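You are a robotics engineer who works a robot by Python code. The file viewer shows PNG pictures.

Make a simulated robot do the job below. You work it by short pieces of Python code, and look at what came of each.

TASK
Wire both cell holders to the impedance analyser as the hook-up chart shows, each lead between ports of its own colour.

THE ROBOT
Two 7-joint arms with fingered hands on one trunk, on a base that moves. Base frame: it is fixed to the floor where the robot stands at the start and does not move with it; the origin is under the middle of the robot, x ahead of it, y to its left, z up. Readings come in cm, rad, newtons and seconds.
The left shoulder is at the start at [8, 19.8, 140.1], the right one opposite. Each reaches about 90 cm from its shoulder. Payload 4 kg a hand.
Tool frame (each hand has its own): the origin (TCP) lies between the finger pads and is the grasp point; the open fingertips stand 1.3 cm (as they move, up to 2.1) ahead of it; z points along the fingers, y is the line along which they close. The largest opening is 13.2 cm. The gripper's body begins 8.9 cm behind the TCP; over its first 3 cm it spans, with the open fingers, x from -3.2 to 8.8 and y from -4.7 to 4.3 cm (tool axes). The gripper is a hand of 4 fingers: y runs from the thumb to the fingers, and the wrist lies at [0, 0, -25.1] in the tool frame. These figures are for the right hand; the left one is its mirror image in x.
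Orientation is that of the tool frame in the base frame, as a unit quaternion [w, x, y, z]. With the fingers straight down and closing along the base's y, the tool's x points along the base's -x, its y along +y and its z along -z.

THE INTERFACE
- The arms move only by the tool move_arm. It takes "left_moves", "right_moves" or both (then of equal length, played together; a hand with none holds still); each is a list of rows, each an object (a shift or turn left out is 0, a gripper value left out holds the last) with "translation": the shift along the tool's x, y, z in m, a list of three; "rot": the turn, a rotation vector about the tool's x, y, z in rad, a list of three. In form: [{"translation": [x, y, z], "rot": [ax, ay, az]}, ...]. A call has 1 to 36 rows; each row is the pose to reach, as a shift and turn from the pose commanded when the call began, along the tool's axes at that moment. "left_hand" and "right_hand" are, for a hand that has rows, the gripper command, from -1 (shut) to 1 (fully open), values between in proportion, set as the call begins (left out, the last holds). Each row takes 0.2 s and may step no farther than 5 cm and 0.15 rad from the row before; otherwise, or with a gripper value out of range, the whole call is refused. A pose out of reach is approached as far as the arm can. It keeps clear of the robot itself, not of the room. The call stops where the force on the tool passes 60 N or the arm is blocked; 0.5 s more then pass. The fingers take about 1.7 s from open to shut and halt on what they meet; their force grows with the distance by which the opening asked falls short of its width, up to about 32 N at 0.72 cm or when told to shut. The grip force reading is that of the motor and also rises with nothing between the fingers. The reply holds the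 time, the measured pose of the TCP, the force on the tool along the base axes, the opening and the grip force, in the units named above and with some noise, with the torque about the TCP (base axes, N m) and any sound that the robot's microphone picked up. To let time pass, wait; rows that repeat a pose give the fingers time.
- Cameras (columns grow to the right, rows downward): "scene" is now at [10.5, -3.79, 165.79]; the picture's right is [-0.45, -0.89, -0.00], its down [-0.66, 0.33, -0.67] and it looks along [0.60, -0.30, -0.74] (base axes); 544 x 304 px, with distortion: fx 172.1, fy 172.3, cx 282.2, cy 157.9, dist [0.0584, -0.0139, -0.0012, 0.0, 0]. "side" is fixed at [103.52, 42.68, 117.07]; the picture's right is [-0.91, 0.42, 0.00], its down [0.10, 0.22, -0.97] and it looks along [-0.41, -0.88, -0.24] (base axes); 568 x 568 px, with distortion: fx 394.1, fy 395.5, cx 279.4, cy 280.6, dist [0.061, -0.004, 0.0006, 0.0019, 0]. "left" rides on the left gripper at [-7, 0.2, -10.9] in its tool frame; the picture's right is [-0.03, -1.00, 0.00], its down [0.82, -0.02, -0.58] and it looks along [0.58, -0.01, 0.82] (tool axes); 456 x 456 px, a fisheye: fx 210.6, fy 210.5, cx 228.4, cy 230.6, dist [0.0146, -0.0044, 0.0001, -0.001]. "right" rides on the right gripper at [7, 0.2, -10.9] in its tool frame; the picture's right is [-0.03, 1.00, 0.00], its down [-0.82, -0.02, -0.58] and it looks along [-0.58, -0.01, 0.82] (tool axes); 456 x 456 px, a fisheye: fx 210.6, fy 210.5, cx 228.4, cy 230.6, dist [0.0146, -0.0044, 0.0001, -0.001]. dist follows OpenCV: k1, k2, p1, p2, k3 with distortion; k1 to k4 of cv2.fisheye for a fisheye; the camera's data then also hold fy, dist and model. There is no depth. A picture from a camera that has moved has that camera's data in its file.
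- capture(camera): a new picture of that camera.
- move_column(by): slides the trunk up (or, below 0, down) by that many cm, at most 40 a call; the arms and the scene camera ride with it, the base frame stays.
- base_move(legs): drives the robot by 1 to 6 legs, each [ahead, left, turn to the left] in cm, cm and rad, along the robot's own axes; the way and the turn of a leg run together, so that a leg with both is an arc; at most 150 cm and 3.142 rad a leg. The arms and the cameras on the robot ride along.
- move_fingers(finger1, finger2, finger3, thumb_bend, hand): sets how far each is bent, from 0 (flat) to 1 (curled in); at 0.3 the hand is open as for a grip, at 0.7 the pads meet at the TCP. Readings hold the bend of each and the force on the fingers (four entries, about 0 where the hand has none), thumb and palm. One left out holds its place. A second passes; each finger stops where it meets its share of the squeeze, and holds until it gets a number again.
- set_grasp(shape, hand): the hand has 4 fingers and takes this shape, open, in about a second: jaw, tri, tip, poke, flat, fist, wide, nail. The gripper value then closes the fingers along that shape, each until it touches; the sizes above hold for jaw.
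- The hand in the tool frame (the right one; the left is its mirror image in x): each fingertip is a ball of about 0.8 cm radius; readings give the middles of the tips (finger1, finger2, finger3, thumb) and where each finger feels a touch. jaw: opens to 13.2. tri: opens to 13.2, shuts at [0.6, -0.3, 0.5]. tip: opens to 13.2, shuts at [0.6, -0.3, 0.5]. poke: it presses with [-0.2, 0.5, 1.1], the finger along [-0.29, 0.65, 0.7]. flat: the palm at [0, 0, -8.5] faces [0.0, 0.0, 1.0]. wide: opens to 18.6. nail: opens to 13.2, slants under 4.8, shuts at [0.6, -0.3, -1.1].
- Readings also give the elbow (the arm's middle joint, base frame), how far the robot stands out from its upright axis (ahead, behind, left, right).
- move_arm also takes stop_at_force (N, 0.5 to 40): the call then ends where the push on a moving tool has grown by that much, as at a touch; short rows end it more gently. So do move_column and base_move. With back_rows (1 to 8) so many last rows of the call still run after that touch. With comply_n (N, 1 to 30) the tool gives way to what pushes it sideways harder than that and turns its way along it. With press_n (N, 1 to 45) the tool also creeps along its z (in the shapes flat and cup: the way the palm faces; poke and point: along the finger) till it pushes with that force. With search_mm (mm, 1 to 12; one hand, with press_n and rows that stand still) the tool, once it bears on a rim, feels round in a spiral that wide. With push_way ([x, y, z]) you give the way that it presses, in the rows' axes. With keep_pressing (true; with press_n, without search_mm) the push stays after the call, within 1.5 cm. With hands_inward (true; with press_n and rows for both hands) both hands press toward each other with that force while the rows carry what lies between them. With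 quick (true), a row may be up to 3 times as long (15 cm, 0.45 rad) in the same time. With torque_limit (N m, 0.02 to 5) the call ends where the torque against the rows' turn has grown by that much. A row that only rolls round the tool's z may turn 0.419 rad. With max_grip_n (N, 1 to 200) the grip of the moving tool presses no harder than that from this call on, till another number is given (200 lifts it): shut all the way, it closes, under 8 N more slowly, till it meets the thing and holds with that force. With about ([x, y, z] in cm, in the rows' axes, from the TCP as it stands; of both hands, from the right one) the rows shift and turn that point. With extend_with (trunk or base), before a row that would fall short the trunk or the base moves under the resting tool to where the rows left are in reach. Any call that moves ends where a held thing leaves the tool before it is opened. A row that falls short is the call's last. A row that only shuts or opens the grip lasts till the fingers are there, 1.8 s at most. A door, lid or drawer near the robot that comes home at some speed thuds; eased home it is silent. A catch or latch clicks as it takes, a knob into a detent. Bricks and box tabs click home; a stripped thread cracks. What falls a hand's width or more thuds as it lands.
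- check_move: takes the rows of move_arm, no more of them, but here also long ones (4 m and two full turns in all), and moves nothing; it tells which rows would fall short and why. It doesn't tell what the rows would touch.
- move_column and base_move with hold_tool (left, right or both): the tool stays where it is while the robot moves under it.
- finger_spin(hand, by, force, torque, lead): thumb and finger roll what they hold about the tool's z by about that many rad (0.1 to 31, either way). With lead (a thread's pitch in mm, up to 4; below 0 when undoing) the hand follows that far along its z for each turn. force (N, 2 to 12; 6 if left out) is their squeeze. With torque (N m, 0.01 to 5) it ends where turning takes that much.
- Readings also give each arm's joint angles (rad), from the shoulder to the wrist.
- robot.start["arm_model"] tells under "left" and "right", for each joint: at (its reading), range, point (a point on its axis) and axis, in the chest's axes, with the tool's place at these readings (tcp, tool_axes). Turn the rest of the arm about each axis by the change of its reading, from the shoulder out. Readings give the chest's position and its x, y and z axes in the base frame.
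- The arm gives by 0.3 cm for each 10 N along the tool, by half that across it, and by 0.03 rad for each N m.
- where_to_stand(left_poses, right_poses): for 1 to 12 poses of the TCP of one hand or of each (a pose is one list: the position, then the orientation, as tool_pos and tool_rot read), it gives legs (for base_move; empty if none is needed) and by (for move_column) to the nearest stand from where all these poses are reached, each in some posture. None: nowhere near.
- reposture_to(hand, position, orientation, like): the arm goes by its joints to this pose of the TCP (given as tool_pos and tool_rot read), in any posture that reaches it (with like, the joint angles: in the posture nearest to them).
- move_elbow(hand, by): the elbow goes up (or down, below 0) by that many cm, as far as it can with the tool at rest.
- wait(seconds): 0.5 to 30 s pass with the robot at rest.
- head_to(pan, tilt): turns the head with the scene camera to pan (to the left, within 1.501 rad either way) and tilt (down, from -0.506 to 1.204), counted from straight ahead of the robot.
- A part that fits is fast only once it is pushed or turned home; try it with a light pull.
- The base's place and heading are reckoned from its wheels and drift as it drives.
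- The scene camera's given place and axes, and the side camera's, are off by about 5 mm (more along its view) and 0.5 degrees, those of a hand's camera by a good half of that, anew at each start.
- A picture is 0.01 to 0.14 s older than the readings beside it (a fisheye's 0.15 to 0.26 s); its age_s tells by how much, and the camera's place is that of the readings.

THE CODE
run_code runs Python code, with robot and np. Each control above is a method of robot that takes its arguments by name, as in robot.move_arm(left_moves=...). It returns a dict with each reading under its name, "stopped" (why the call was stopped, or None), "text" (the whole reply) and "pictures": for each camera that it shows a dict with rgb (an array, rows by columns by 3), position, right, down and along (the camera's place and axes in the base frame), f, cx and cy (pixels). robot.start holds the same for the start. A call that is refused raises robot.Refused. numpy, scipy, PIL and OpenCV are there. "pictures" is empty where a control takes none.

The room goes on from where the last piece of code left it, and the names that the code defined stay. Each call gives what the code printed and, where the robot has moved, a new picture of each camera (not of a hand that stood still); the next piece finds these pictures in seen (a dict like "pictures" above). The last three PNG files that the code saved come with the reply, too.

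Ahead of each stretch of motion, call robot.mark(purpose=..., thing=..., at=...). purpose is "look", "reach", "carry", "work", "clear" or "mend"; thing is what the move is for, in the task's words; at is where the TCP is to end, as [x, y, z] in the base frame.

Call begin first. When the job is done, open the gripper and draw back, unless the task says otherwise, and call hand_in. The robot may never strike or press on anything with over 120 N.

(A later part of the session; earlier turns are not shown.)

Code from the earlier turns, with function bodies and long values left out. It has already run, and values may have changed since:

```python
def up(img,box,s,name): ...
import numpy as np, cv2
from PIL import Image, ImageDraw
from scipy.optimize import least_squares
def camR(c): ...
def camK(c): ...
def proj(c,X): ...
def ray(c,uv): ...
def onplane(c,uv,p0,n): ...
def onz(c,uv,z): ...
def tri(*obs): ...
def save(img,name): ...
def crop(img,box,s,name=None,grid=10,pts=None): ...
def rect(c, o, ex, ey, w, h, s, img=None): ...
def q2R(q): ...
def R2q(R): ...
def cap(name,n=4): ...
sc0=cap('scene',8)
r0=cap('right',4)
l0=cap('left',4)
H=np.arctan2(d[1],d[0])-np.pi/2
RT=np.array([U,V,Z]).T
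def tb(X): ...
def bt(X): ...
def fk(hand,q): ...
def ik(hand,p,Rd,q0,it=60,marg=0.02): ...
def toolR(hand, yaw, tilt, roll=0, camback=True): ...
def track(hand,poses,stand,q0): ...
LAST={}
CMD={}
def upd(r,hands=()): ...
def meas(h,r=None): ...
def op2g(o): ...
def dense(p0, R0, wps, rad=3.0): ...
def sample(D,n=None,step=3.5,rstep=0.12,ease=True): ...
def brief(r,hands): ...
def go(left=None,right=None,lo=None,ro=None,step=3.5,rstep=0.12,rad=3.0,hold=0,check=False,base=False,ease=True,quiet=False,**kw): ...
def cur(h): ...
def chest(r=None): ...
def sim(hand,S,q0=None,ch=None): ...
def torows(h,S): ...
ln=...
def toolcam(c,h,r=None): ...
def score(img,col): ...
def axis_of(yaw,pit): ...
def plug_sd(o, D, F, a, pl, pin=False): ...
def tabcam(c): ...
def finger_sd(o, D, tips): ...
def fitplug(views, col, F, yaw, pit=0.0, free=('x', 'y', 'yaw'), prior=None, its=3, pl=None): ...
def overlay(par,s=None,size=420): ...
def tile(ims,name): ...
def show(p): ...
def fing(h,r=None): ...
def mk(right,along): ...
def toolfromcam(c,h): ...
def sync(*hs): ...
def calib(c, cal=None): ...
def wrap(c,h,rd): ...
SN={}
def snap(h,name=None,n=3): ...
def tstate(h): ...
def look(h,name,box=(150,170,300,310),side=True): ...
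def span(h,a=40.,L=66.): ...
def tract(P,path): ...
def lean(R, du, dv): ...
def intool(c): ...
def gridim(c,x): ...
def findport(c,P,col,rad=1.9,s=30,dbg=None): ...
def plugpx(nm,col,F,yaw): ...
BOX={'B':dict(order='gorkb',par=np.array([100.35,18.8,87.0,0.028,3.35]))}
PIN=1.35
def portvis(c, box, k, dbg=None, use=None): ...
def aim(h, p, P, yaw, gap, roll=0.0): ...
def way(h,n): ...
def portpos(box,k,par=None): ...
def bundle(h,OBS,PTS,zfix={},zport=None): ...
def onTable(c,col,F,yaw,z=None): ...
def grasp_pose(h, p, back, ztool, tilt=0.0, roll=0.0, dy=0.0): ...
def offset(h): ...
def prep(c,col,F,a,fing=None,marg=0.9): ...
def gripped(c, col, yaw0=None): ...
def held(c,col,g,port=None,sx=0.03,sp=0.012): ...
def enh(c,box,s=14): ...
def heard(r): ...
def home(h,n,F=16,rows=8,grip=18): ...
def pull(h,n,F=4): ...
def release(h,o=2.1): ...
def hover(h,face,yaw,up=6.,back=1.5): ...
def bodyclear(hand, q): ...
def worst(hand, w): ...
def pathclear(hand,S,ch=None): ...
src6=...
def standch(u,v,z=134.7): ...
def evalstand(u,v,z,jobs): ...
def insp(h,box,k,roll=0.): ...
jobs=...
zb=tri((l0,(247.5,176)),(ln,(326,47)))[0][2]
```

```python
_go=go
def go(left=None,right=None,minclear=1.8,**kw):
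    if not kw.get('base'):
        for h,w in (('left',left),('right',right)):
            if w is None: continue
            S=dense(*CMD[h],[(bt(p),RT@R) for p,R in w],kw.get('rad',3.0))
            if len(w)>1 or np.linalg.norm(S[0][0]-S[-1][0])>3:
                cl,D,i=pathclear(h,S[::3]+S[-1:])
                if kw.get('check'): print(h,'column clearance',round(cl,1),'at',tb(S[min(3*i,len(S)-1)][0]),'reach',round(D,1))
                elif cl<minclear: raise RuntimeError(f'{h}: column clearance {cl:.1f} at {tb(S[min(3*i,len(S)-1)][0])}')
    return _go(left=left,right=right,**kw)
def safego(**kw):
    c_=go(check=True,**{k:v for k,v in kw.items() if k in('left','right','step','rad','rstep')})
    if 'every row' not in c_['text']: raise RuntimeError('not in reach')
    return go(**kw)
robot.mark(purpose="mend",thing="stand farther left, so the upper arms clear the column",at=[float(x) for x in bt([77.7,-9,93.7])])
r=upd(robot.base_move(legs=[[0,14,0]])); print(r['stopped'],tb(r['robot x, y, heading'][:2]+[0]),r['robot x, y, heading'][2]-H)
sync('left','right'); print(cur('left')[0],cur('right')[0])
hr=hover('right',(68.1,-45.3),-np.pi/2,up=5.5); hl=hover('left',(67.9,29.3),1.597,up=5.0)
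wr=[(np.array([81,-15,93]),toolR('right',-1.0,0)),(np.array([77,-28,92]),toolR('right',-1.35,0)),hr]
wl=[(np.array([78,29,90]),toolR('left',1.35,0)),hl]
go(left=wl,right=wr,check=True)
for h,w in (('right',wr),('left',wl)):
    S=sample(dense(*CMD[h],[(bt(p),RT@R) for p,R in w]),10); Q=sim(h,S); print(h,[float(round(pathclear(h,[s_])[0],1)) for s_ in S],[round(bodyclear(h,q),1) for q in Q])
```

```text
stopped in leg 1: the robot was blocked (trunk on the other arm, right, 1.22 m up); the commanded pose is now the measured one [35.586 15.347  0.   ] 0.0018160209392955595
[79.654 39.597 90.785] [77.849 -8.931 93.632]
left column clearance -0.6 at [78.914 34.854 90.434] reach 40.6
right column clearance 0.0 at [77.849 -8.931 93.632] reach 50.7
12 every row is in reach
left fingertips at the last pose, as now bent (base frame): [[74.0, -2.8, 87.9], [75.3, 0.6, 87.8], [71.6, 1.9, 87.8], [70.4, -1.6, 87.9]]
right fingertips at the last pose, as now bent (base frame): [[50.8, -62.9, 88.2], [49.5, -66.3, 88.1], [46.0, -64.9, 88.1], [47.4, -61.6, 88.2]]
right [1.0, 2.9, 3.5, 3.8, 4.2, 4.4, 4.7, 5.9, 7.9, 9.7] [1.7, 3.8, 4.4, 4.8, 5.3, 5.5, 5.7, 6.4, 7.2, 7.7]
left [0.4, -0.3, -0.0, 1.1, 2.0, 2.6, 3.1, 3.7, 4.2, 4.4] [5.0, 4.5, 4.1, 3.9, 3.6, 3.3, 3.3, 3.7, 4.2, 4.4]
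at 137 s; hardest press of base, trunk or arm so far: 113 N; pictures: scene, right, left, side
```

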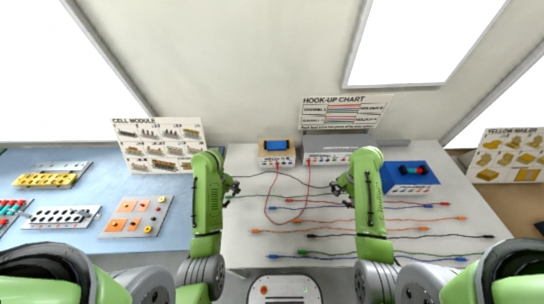

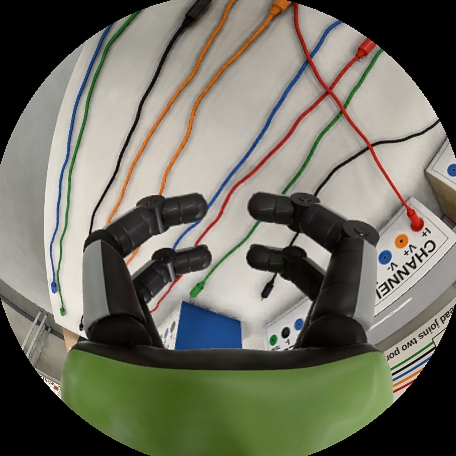

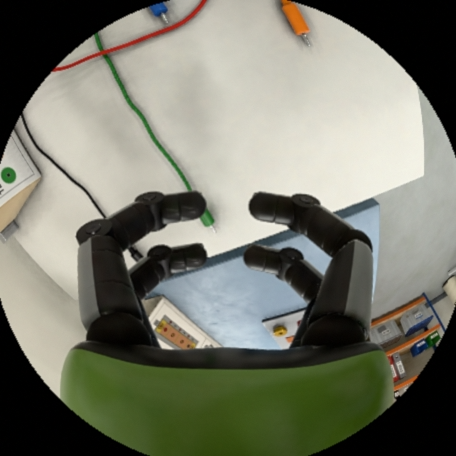

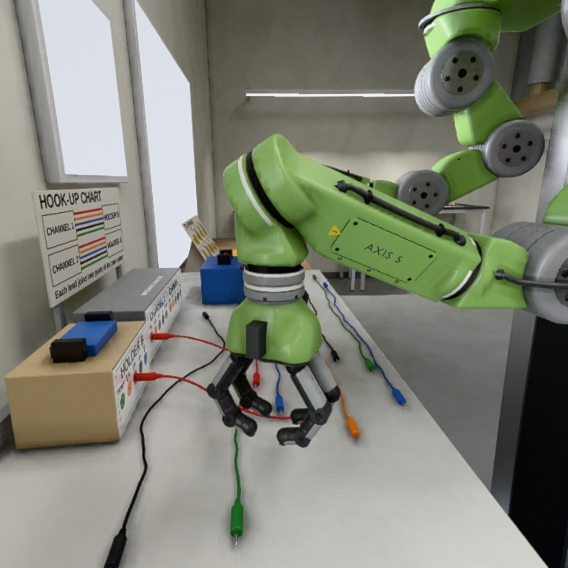

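```python
print([l for l in LAST['text'].split('\n') if 'press' in l or 'lean' in l or 'stop' in l])
robot.mark(purpose="reach",thing="orange lead's plugs",at=[float(x) for x in bt(hr[0])])
wr=[(np.array([83,-13,93.3]),toolR('right',-0.95,0))]; wl=[(np.array([81,30,90.5]),toolR('left',1.3,0))]
r=safego(left=wl,right=wr,step=1.5,minclear=-0.5)
print([round(bodyclear(h,LAST[h+'_joint angles']),1) for h in ('left','right')])
if not r['stopped']:
    sync('left','right')
    wr=[(np.array([78,-28,92]),toolR('right',-1.35,0)),hr]; wl=[(np.array([74,26.5,89]),toolR('left',1.5,0)),hl]
    r=safego(left=wl,right=wr,step=2.5,hold=2)
    print([round(bodyclear(h,LAST[h+'_joint angles']),1) for h in ('left','right')])
    cr=snap('right','r39'); cl=snap('left','l39')
    pr_=onTable(cr,'o',(68.1,-45.3),-np.pi/2); pl_=onTable(cl,'o',(67.9,29.3),1.597)
    tile(overlay(pr_)+overlay(pl_),'a.png')
```

```text
['the right upper arm leant on something, up to 67 N', 'hardest press of base, trunk or arm so far: 113 N', 'stops so far: 2', 'stopped in leg 1: the robot was blocked (trunk on the other arm, right, 1.22 m up); the commanded pose is now the measured one']
left column clearance 0.3 at [80.49  33.64  90.608] reach 42.2
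right column clearance 0.0 at [77.849 -8.931 93.632] reach 43.5
8 every row is in reach
left fingertips at the last pose, as now bent (base frame): [[86.8, -4.1, 91.7], [89.0, -1.2, 91.7], [85.9, 1.1, 91.7], [83.7, -1.9, 91.7]]
right fingertips at the last pose, as now bent (base frame): [[74.2, -40.1, 94.4], [75.1, -43.6, 94.4], [71.4, -44.5, 94.3], [70.6, -41.0, 94.3]]
left t 139.8 pos [81.135 29.943 90.64 ] F [-0.332  0.3   -0.2  ] open 2.29 grip 0.1 ff [0.1, 0.0, 0.1, 0.1, 0.1, 0.1] q [-0.143, -0.272, 0.923, 1.34, 2.042, 2.644, 1.918]
right t 139.8 pos [ 83.202 -13.065  93.21 ] F [ 0.4   -1.025  0.8  ] open 2.13 grip 0.1 ff [0.0, 0.1, 0.0, 0.0, 0.0, 0.1] q [0.222, -0.375, 1.426, 0.81, 0.887, -2.363, 0.042]
  > left joints allow a turn about the tool's z of: [5.236, -1.222]
  > right joints allow a turn about the tool's z of: [2.967, -3.316]
  > hardest press of base, trunk or arm so far: 113 N
  > stops so far: 2
[5.2, 5.4]
left column clearance 1.5 at [80.972 29.7   90.728] reach 42.1
right column clearance 4.5 at [ 81.956 -16.864  92.878] reach 50.5
15 every row is in reach
left fingertips at the last pose, as now bent (base frame): [[74.1, -2.5, 87.6], [75.4, 0.8, 87.6], [71.8, 2.2, 87.6], [70.5, -1.3, 87.6]]
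right fingertips at the last pose, as now bent (base frame): [[50.6, -62.7, 88.4], [49.3, -66.1, 88.3], [45.8, -64.7, 88.3], [47.2, -61.4, 88.4]]
Traceback (most recent call last):
  File "code71", line 10, in <module>
    r=safego(left=wl,right=wr,step=2.5,hold=2)
  File "code70", line 16, in safego
    return go(**kw)
  File "code70", line 11, in go
    elif cl<minclear: raise RuntimeError(f'{h}: column clearance {cl:.1f} at {tb(S[min(3*i,len(S)-1)][0])}')
                      ^^^^^^^^^^^^^^^^^^^^^^^^^^^^^^^^^^^^^^^^^^^^^^^^^^^^^^^^^^^^^^^^^^^^^^^^^^^^^^^^^^^^^^
RuntimeError: left: column clearance 1.5 at [80.972 29.7   90.728]
at 140 s; hardest press of base, trunk or arm so far: 113 N; pictures: scene, right, left, side
```

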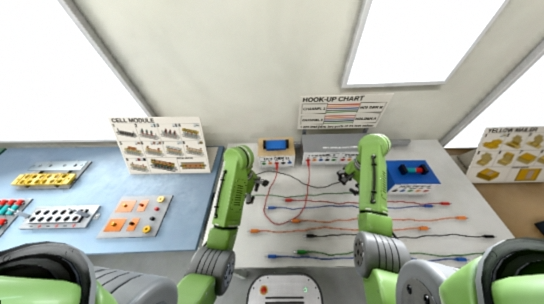

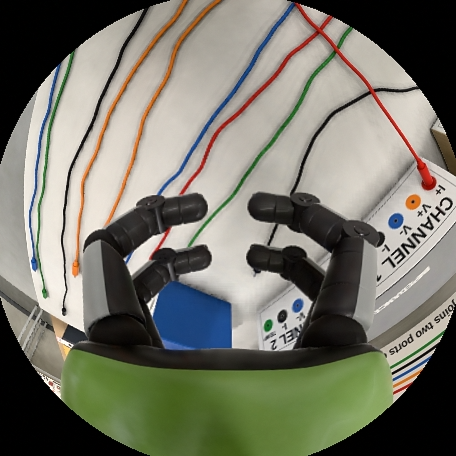

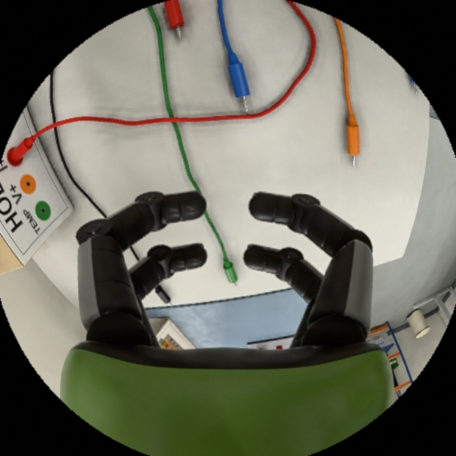

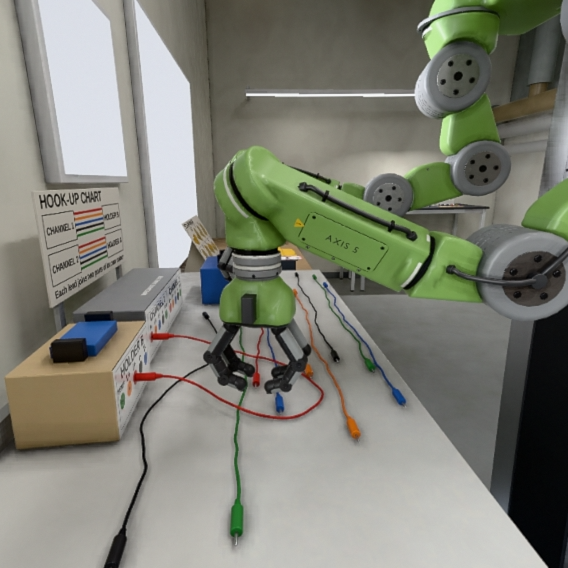

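```python
r=go(left=wl,right=wr,step=2.5,hold=2,minclear=1.4)
print([round(bodyclear(h,LAST[h+'_joint angles']),1) for h in ('left','right')])
cr=snap('right','r39'); cl=snap('left','l39')
pr_=onTable(cr,'o',(68.1,-45.3),-np.pi/2); pl_=onTable(cl,'o',(67.9,29.3),1.597)
tile(overlay(pr_)+overlay(pl_),'a.png')
```

```text
left t 144.0 pos [68.143 26.433 86.49 ] F [ 0.141 -0.911  0.2  ] open 2.29 grip 0.0 ff [0.0, 0.0, 0.1, 0.1, 0.0, 0.0] q [-0.335, -0.557, 0.644, 1.874, 2.135, 2.545, 2.485]
right t 144.0 pos [ 67.949 -41.607  87.34 ] F [ 0.445 -0.041 -0.6  ] open 2.13 grip 0.0 ff [0.0, 0.0, 0.0, 0.1, 0.0, 0.0] q [0.998, -0.105, 1.138, 0.679, 0.754, -2.142, -0.255]
  > left_mean force: [0.26, -0.13, 0.04]
  > right_mean force: [-0.06, -0.04, -0.09]
  > left joints allow a turn about the tool's z of: [5.76, -0.698]
  > right joints allow a turn about the tool's z of: [3.316, -2.967]
  > hardest press of base, trunk or arm so far: 113 N
  > stops so far: 2
[4.2, 7.2]
plug face [ 69.042 -44.097  82.625] yaw -1.554 rms 0.087
plug face [67.954 29.609 82.625] yaw 1.586 rms 0.082
at 144 s; hardest press of base, trunk or arm so far: 113 N; pictures: scene, right, left, side, a.png
```

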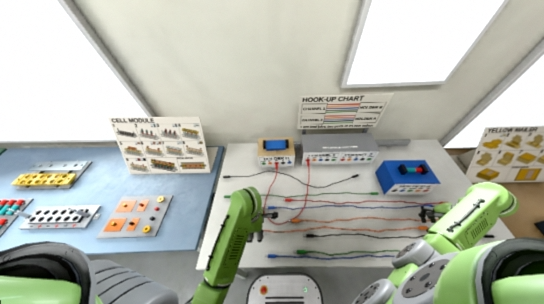

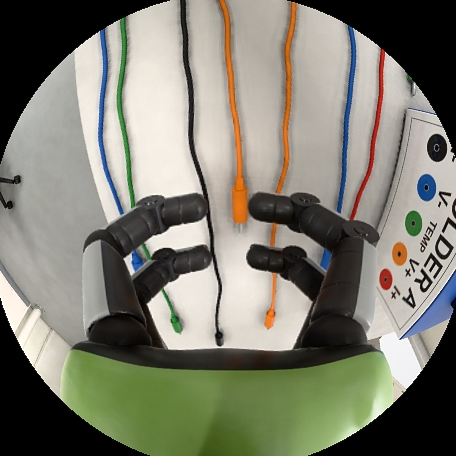

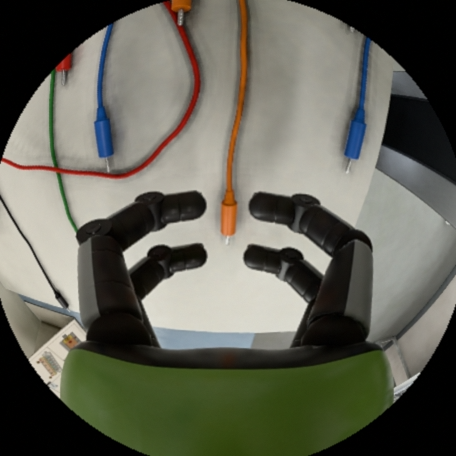

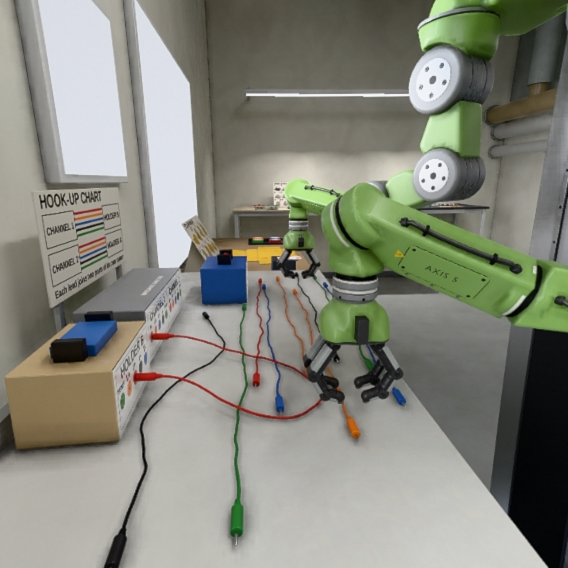

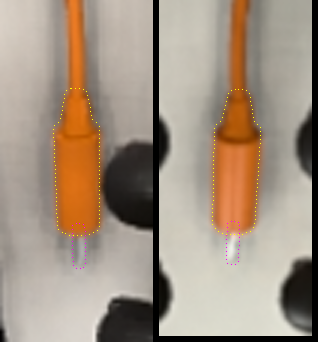

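```python
def offset(h):
    t=LAST.get(h+'_touch'); tips=np.array(LAST[h+'_fingertips'])
    try: return round((np.array([t[1],t[2]],float)[:,2].mean()-tips[1:3,2].mean())*2,2)
    except Exception as e: return t
_brief=brief
def brief(r,hands):
    for h in hands:
        p,R=meas(h,r)
        print(h,'t',r['t'],'pos',np.round(tb(p),2),'F',np.round(tb(r[h+'_contact_force']),1),'open',r[h+'_opening'],'grip',r[h+'_gripper_force'],'ff',r[h+'_finger forces'][:5],'clr',round(bodyclear(h,r[h+'_joint angles']),1),'touch',r.get(h+'_touch'))
    if r['stopped']: print('STOPPED',r['stopped'][:90])
    for l in r['text'].split('\n'):
        if l.startswith('heard') or 'leant' in l or 'out of reach' in l or ('hardest' in l and '113' not in l) or 'went' in l: print('  >',l)
def pick(h,col,p,back=1.5,tilt=-0.02,F=5,grip=8,roll=0.,name=None):
    g=grasp_pose(h,p,back,-0.55,tilt=tilt,roll=roll)
    robot.mark(purpose="reach",thing=name or "plug",at=[float(x) for x in bt(g[0]-[0,0,.4])])
    sync(h); go(**{h:[g]},step=1.6,hold=1,quiet=True); sync(h)
    g=grasp_pose(h,p,back,-0.9,tilt=tilt,roll=roll)
    go(**{h:[g]},hold=3,press_n=F,step=0.5)
    r=go(**{h:[cur(h)],h[0]+'o':0},hold=4,press_n=F,max_grip_n=grip)
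    c=snap(h); gg=gripped(c,col); gg['c']=c; gg['off']=offset(h); gg['tips']=np.array(LAST[h+'_fingertips']); print('offset',gg['off'],'tips',LAST[h+'_fingertips'],'tool',c['tool'][0])
    tile(overlay(gg)+[crop(c['rgb'],(150,170,310,300),4,None)],'a.png'); return gg
BOX['A']=dict(order='kbgor',par=np.array([83.9,-42.0,86.72,0.0,3.4])); dbg=[]
for k in 'kbgor':
    f=findport(cr,portpos('A',k),k,dbg=dbg); print(k,f and (f['X'],round(f['r'],2),round(f['cover'],2)))
gR=pick('right','o',pr_,name="orange lead's right plug")
```

```text
k (array([ 83.9  , -35.349,  86.679]), np.float64(1.09), 1.0)
b (array([ 83.9  , -38.731,  86.675]), np.float64(1.08), 1.0)
g (array([ 83.9  , -42.102,  86.667]), np.float64(1.09), 1.0)
o (array([ 83.9  , -45.477,  86.658]), np.float64(1.1), 1.0)
r (array([ 83.9  , -48.845,  86.649]), np.float64(1.11), 1.0)
right t 146.9 pos [ 69.05 -40.88  81.87] F [-0.8  0.5  5.9] open 2.13 grip 0.0 ff [0.4, 1.2, 1.5, 0.1, 0.0] clr 8.0 touch [[1.61, 1.65, -0.29], [-2.0, 1.66, -0.31], [-2.05, -1.58, -0.28], None]
right t 148.9 pos [ 69.08 -40.85  81.84] F [-0.4  0.4  3. ] open 0.36 grip 7.9 ff [0.3, 5.8, 6.2, 0.1, 0.1] clr 8.0 touch [None, [-1.89, 0.63, -1.02], [-1.83, -0.7, -1.14], None]
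gripped face [-3.282  0.016 -1.088] axis [-0.999  0.035 -0.016] rms 0.099
offset 0.2 tips [[1.76, 0.67, -1.16], [-1.88, 1.22, -1.18], [-1.75, -1.18, -1.18], [1.94, -0.93, -1.04]] tool [ 68.977 -40.809  81.59 ]
at 149 s; hardest press of base, trunk or arm so far: 113 N; pictures: scene, right, side, a.png
```

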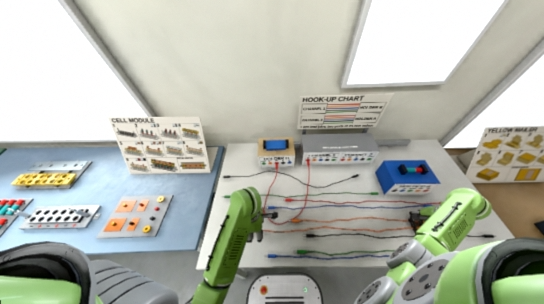

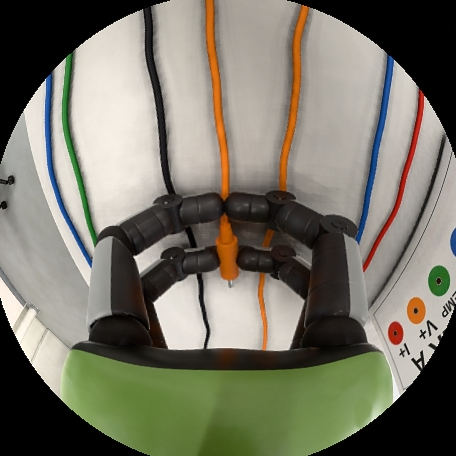

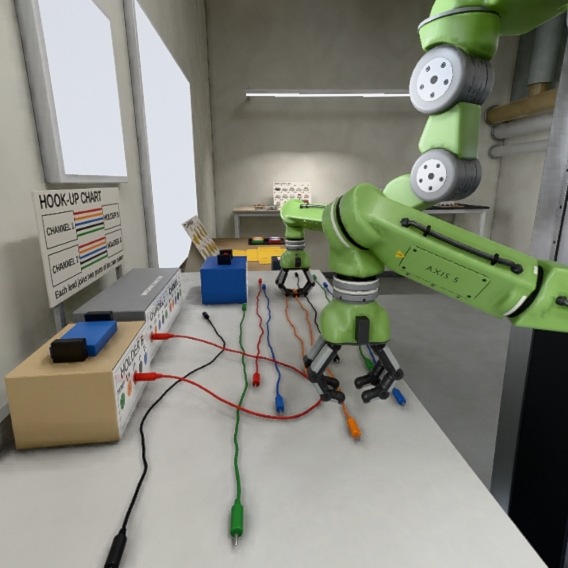

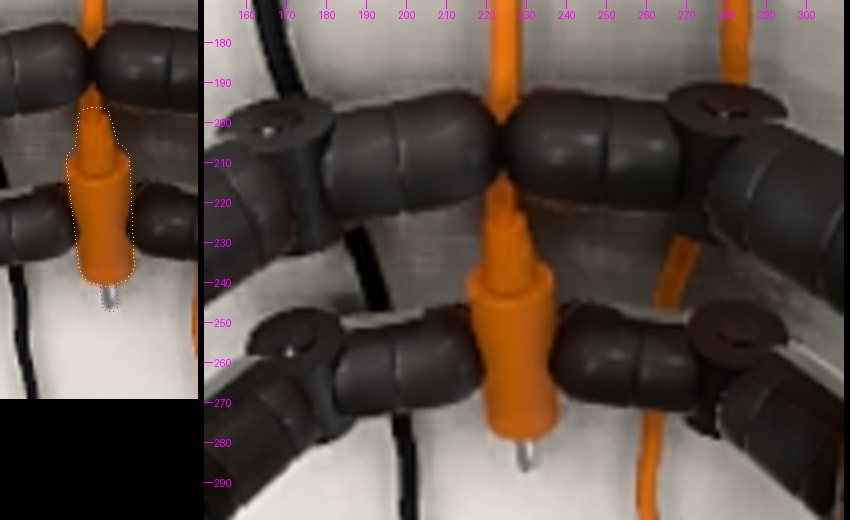

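```python
def gripped(c,col,off=None):
    # plug still on the table between the shut fingers; its height comes from the fingertips
    tp,tR=c['tool']; sg=1 if c['h']=='left' else -1
    o=0.27 if not isinstance(off,float) else 0.27+0.55*(off-0.27)
    zc=c['tips'][1:3,2].mean()+o
    M=tp+tR@[sg*1.8,0,zc]; a0=tR@[sg,0,0]; F=tp+tR@[sg*3.3,0,zc]; F[2]=M[2]
    p=fitplug([(c,c['fing'])],col,F,np.arctan2(a0[1],a0[0]))
    p['Ft']=tR.T@(p['F']-tp); p['at']=tR.T@p['a']; p['c']=c; print('gripped face',p['Ft'],'axis',p['at'],'rms',round(p['rms'],3)); return p
def pick(h,col,p,back=1.5,tilt=-0.02,F=5,grip=8,roll=0.,name=None):
    g=grasp_pose(h,p,back,-0.55,tilt=tilt,roll=roll)
    robot.mark(purpose="reach",thing=name or "plug",at=[float(x) for x in bt(g[0]-[0,0,.4])])
    sync(h); go(**{h:[g]},step=1.6,hold=1,quiet=True); sync(h)
    g=grasp_pose(h,p,back,-0.9,tilt=tilt,roll=roll)
    go(**{h:[g]},hold=3,press_n=F,step=0.5)
    r=go(**{h:[cur(h)],h[0]+'o':0},hold=4,press_n=F,max_grip_n=grip)
    c=snap(h); off=offset(h); print('offset',off,'tips',LAST[h+'_fingertips'],'tool',c['tool'][0]); gg=gripped(c,col,float(off) if np.isscalar(off) else None); gg['off']=off
    tile(overlay(gg)+[crop(c['rgb'],(150,170,310,300),4,None)],'a.png'); return gg
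def boxyaw(box): return BOX['1' if box=='2' else box]['par'][3]
def carry(h,g,box,k,via,roll=0.,gap=1.3,name='',other=None,step=2.6,**kw):
    sync('left','right'); tp,tR=cur(h); P=portpos(box,k); yaw=boxyaw(box); n=axis_of(yaw,0)
    tgt=aim(h,g,P,yaw,gap,roll); up=np.array([0,0,0.15])   # the press leaves the commanded pose a little low
    wp=[(tp+[0,0,3.0],tR)]+via+[(tgt[0]-n*2.0+[0,0,1.0],tgt[1]),(tgt[0]+up,tgt[1])]
    robot.mark(purpose="carry",thing=name,at=[float(x) for x in bt(tgt[0])])
    a={h:wp}
    if other: a['left' if h=='right' else 'right']=other
    r=safego(**a,step=step,rad=2.5,hold=3,**kw); print(offset(h)); return r
def portvis(c,box,k,dbg=None,use=None,free=(.25,.6,.2,.006)):
    par=BOX['1' if box=='2' else box]['par'].copy(); obs=[]
    for kk in (use or BOX[box]['order']):
        if box+kk in DONE: continue
        P=portpos(box,kk); uv=proj(c,P)
        if np.hypot(uv[0]-228,uv[1]-230)>110: continue
        f=findport(c,P,kk,dbg=dbg)
        if f and f['cover']>0.55 and np.linalg.norm(f['X']-P)<1.0: obs.append((kk,f['uv'],f['cover'],f['r']))
    if not obs: return None
    def res(v):
        p=par+np.r_[v,0]; return np.concatenate([(proj(c,portpos(box,kk,p))-uv)/(0.2/cv**3)*(2 if kk==k else 1) for kk,uv,cv,r_ in obs]+[v/np.array(free)])
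    s=least_squares(res,np.zeros(4)); print('ports seen',[(o[0],round(o[2],2),round(float(o[3]),3)) for o in obs],'shift',s.x,'chi2',round((s.fun**2).sum(),1))
    return portpos(box,k,par+np.r_[s.x,0])
DONE={'Br','1r'}
def edges(c,g,col):
    # front and rear ends of the plug's outline along its axis in the picture
    tp,tR=c['tool']; F=tp+tR@g['Ft']; a=tR@g['at']; A=proj(c,F-a*2.0); B=proj(c,F); d=(B-A)/np.linalg.norm(B-A); nn=np.array([-d[1],d[0]])
    return A,B,d,nn
def aimcheck(h,g,col,box,k,name=None):
    c=snap(h,name,5); P=portpos(box,k); dbg=[]; P2=portvis(c,box,k,dbg)
    hp=held(c,col,g,P2 if P2 is not None else P,sp=0.02)
    tp,tR=c['tool']; t0=tp+tR@(g['Ft']+PIN*g['at'])
    print('port',P2,'tip-port (as gripped)',t0-P2,'(refit)',hp['tip']-P2,'px: gripped',proj(c,t0),'refit',proj(c,hp['tip']),'hole',proj(c,P2))
    tile([enh(g['c'],(205,228,250,305),9),enh(c,(205,228,250,305),9)]+overlay(hp),'a.png')
    return c,P2,hp
gR=gripped(gR['c'],'o',0.2)
via=[(np.array([73,-38,91]),toolR('right',-1.3,0)),(np.array([81,-25,93]),toolR('right',-0.8,0,-0.08)),(np.array([88,-10,91]),toolR('right',-0.3,0,-0.2))]
r=carry('right',gR,'1','o',via,roll=-0.25,name="orange lead's plug to channel 1's orange port")
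c,P2,hp=aimcheck('right',gR,'o','1','o','r40')
```

```text
gripped face [-3.394  0.013 -0.974] axis [-0.999  0.035 -0.016] rms 0.094
right column clearance 5.9 at [ 78.77  -28.625  92.442] reach 58.3
23 every row is in reach
right fingertips at the last pose, as now bent (base frame): [[87.6, -35.0, 87.4], [91.2, -35.9, 87.6], [90.2, -38.1, 87.0], [87.0, -36.3, 87.0]]
right t 154.2 pos [96.1  -1.32 86.19] F [ 0.4  1.1 -1. ] open 0.33 grip 8.4 ff [0.0, 6.1, 6.7, 0.0, 0.0] clr 16.6 touch [None, [-1.89, 0.62, -1.06], [-1.73, -0.72, -1.06], None]
0.24
ports seen [('o', 0.97, 1.103), ('b', 1.0, 1.096)] shift [ 0.078  0.323 -0.077 -0.   ] chi2 0.6
held face [-3.413  0.034 -0.899] axis [-0.999  0.039  0.009] rms 0.116 tip [100.729  -1.516  86.94 ]
port [102.22   -1.207  86.656] tip-port (as gripped) [-1.51  -0.362  0.384] (refit) [-1.492 -0.31   0.285] px: gripped [230.216 286.344] refit [230.571 285.365] hole [234.412 294.098]
at 155 s; hardest press of base, trunk or arm so far: 113 N; pictures: scene, right, side, a.png
```

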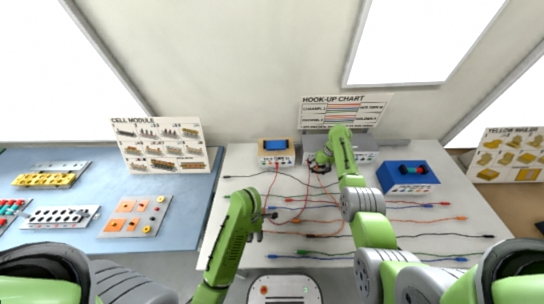

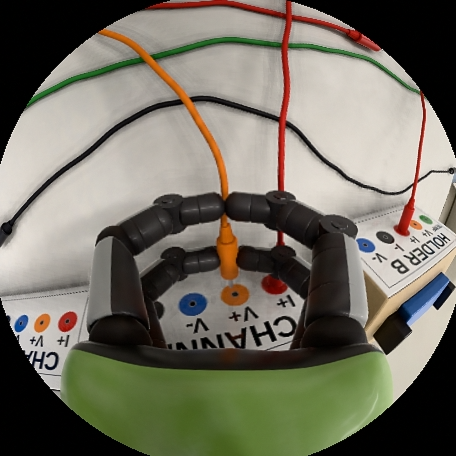

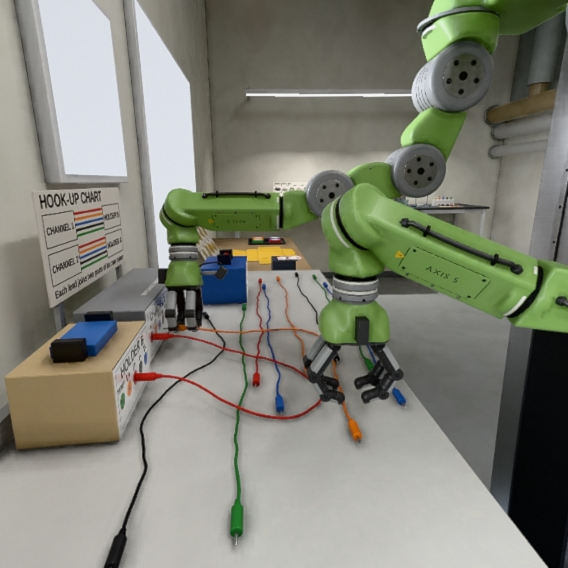

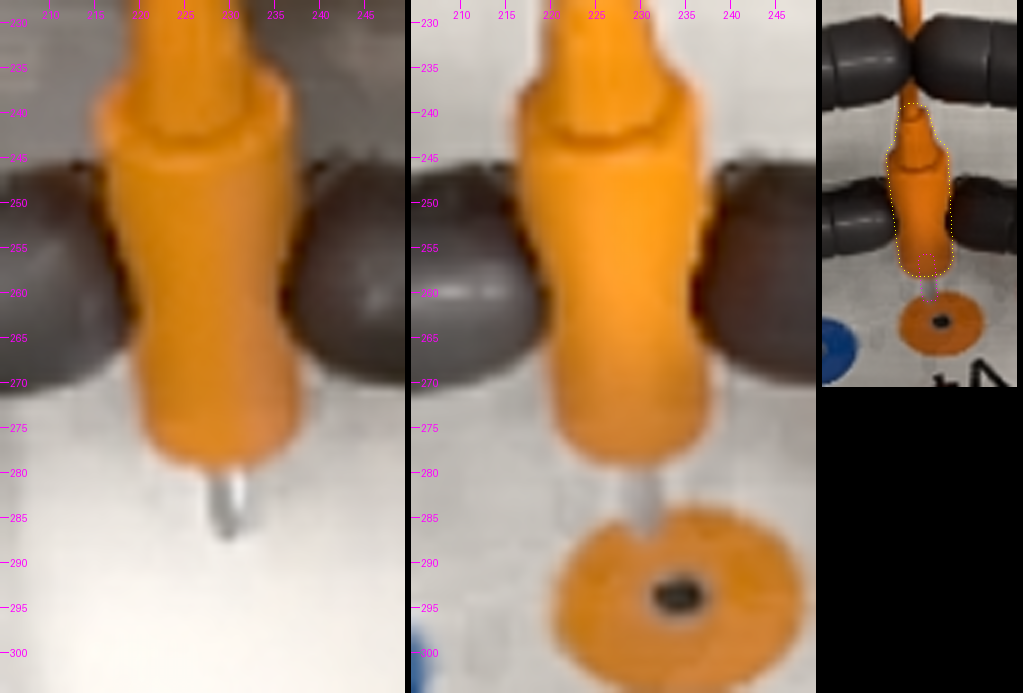

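```python
def feed(h,d,gap,n,F=4,deep=0.9):
    # shift by d across the axis while closing the gap, then on into the hole
    sync(h); tp,tR=cur(h); d=np.array(d,float)
    first=max(gap-0.55,0.0)
    if first>0.15 or np.linalg.norm(d)>0.1:
        go(**{h:[(tp+d+n*first,tR)]},step=0.6,quiet=True,ease=False)
    t1,R1=cur(h)
    r=go(**{h:[(t1+n*(gap-first+deep),R1)]},step=0.25,ease=False,stop_at_force=F)
    c=snap(h,None,4); w=c['tool'][0]-tp; print('went',w,'past the expected touch',round(w@n-gap,2))
    tile([enh(c,(205,250,250,305),11)],'b.png'); return c
n=axis_of(boxyaw('1'),0)
robot.mark(purpose="work",thing="orange lead's plug into channel 1's orange port",at=[float(x) for x in bt(cur('right')[0]+n*2.9)])
c=feed('right',[0,0.33,-0.34],1.5,n)
```

```text
right t 157.0 pos [97.83 -0.95 85.88] F [ 0.7 -0.9  1.1] open 0.34 grip 7.7 ff [0.0, 8.5, 6.9, 0.0, 0.1] clr 18.4 touch [None, [-1.86, 0.66, -1.15], [-1.79, -0.65, -1.14], None]
STOPPED stopped in row 5 (right hand): the force on the tool changed by as much as was asked; the 
went [ 1.829  0.365 -0.379] past the expected touch 0.33
at 157 s; hardest press of base, trunk or arm so far: 113 N; pictures: scene, right, side, b.png
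```

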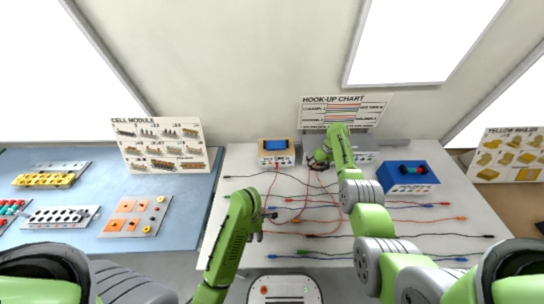

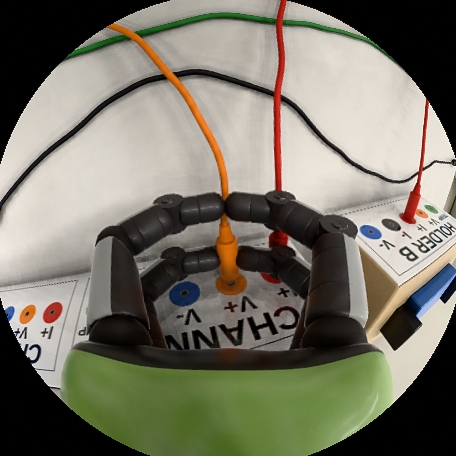

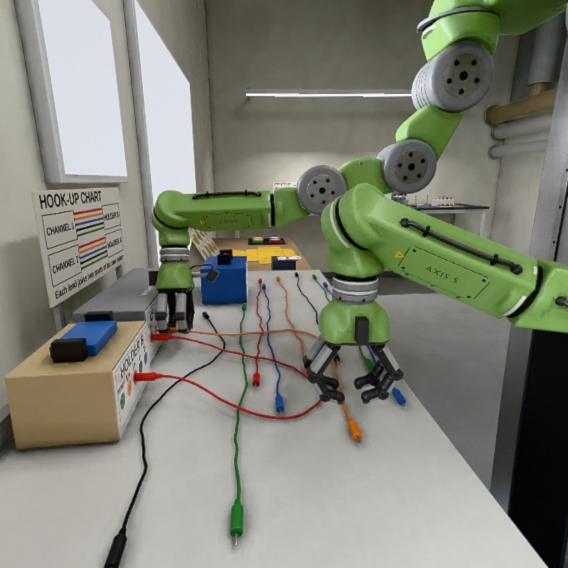

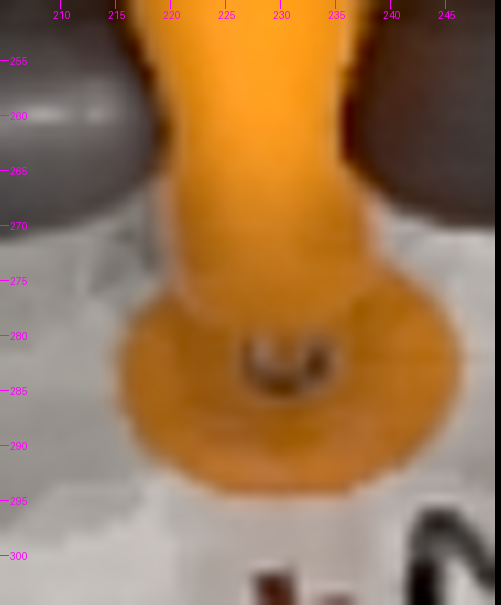

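```python
r=home('right',n,F=15,rows=7)
if heard(r): pull('right',n,2.5); DONE.add('1o')
c=snap('right',None,3); tile([enh(c,(170,225,290,305),7)],'a.png')
```

```text
right t 158.8 pos [98.35 -0.83 85.79] F [-13.5   0.7   4.9] open 0.27 grip 18.1 ff [0.0, 20.1, 14.5, 0.0, 0.0] clr 19.4 touch [None, [-1.87, 0.66, -1.21], [-1.79, -0.68, -1.17], None]
pressed in 0.49 []
at 159 s; hardest press of base, trunk or arm so far: 113 N; pictures: scene, right, side, a.png
```

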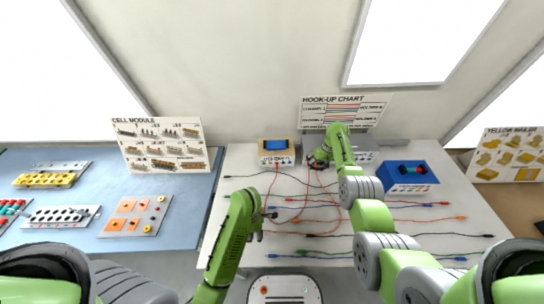

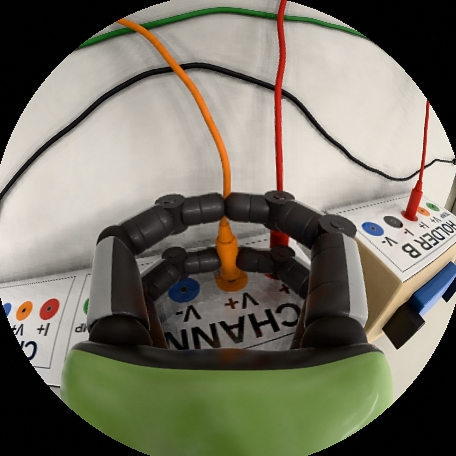

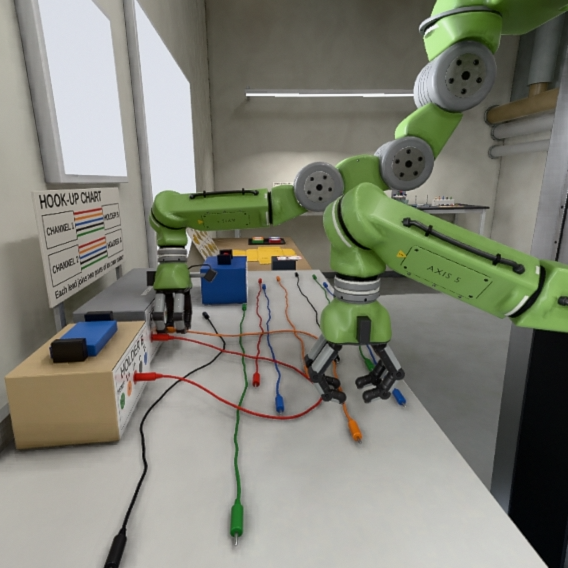

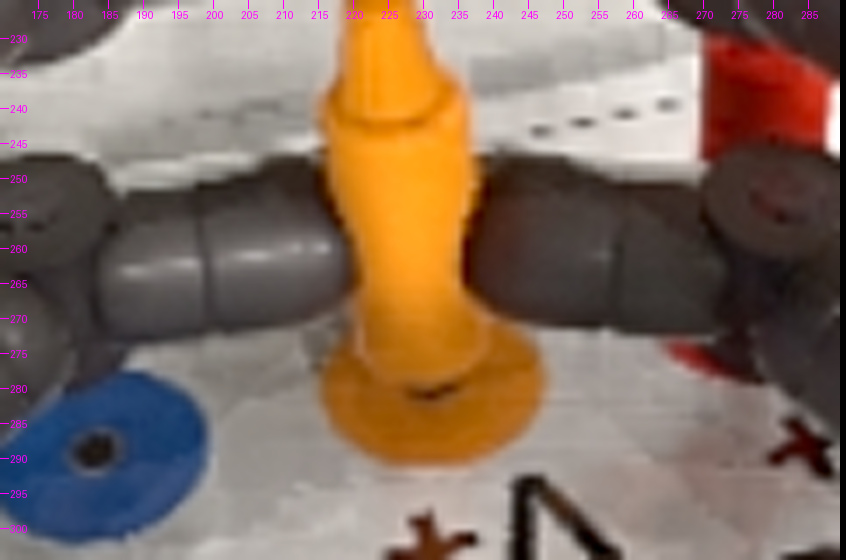

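```python
def home(h,n,F=18,rows=7,grip=20,d=(0,0,0)):
    sync(h); p0,R0=cur(h)
    r=go(**{h:[(p0+np.array(d,float),R0)],h[0]+'o':0},hold=rows,press_n=F,push_way=way(h,n),max_grip_n=grip); sync(h)
    print('pressed in',round((cur(h)[0]-p0)@n,2),cur(h)[0]-p0,heard(r)); return r
r=home('right',n,F=19,rows=6,d=(0,0,0.15))
if heard(r): pull('right',n,2.5); DONE.add('1o')
c=snap('right',None,3); tile([enh(c,(170,225,290,305),7)],'a.png')
```

```text
right t 160.4 pos [98.8  -0.88 85.8 ] F [-17.8   1.5   6.5] open 0.21 grip 19.8 ff [0.0, 23.6, 16.1, 0.0, 0.0] clr 20.1 touch [None, [-1.86, 0.61, -1.14], [-1.77, -0.71, -1.27], None]
  > heard: snap
pressed in 0.56 [ 0.556 -0.095  0.049] ['heard: snap']
right t 161.7 pos [98.68 -0.87 85.96] F [ 6.3 -0.2 -1.4] open 0.18 grip 20.2 ff [0.0, 14.7, 16.6, 0.1, 0.1] clr 19.2 touch [None, [-1.85, 0.56, -1.12], [-1.81, -0.73, -1.21], None]
pull moved -0.07 []
at 162 s; hardest press of base, trunk or arm so far: 113 N; pictures: scene, right, side, a.png
```

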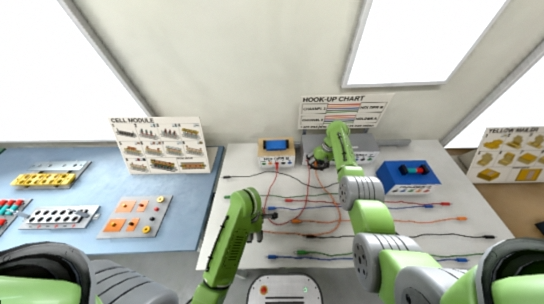

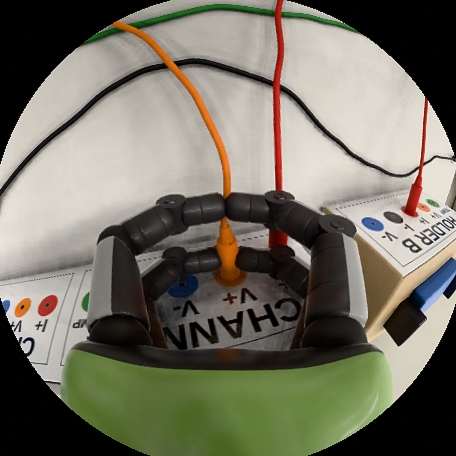

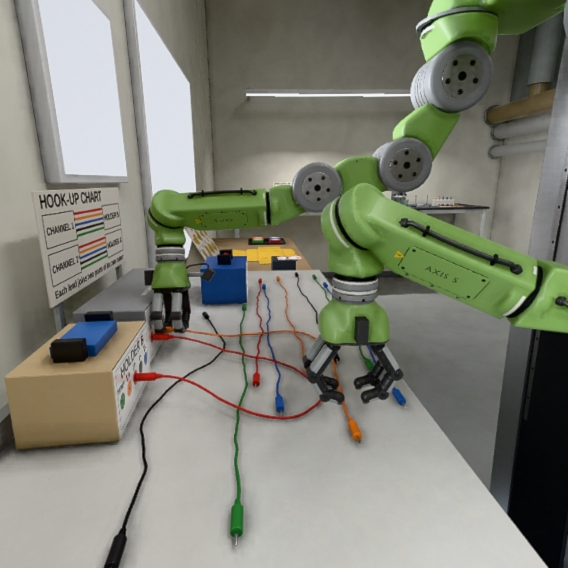

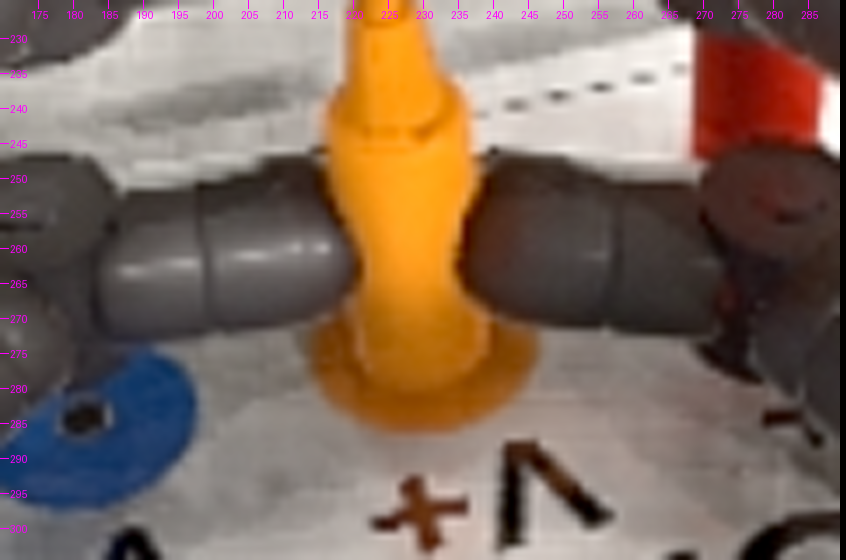

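```python
def topview(c,u1,v1,w,h,s,z=82.3):
    im=rect(c,[u1,v1,z],[0,-1,0],[-1,0,0],w,h,s); im=Image.fromarray(np.clip(im*1.15,0,255).astype(np.uint8)); d=ImageDraw.Draw(im)
    for v in range(int(np.ceil((v1-w)/5)*5),int(v1)+1,5):
        x=(v1-v)*s; d.line([x,0,x,10],fill=(255,0,255)); d.text((x+2,10),str(v),fill=(255,0,255))
        for u in range(int(np.ceil((u1-h)/5)*5),int(u1)+1,5):
            y=(u1-u)*s; d.line([x-3,y,x+3,y],fill=(255,0,255)); d.line([x,y-3,x,y+3],fill=(255,0,255))
    for u in range(int(np.ceil((u1-h)/5)*5),int(u1)+1,5): d.text((2,(u1-u)*s),str(u),fill=(255,0,255))
    return np.array(im)
save(np.hstack([topview(SN['r39'],88,-28,42,35,17),topview(SN['r1'],88,-28,42,35,17)]),'a.png')
cl=snap('left','l41'); pl_=onTable(cl,'o',(67.9,30.2),1.59)
s=snap('side',None,5); sc=snap('scene',None,6)
save(np.vstack([topview(s,106,50,125,53,11,82.8),topview(sc,106,50,125,53,11,82.8)]),'b.png')
save(topview(cl,90,45,40,35,20),'c.png')
```

```text
plug face [67.63  30.108 82.625] yaw 1.586 rms 0.076
at 162 s; hardest press of base, trunk or arm so far: 113 N; pictures: a.png, b.png, c.png
```

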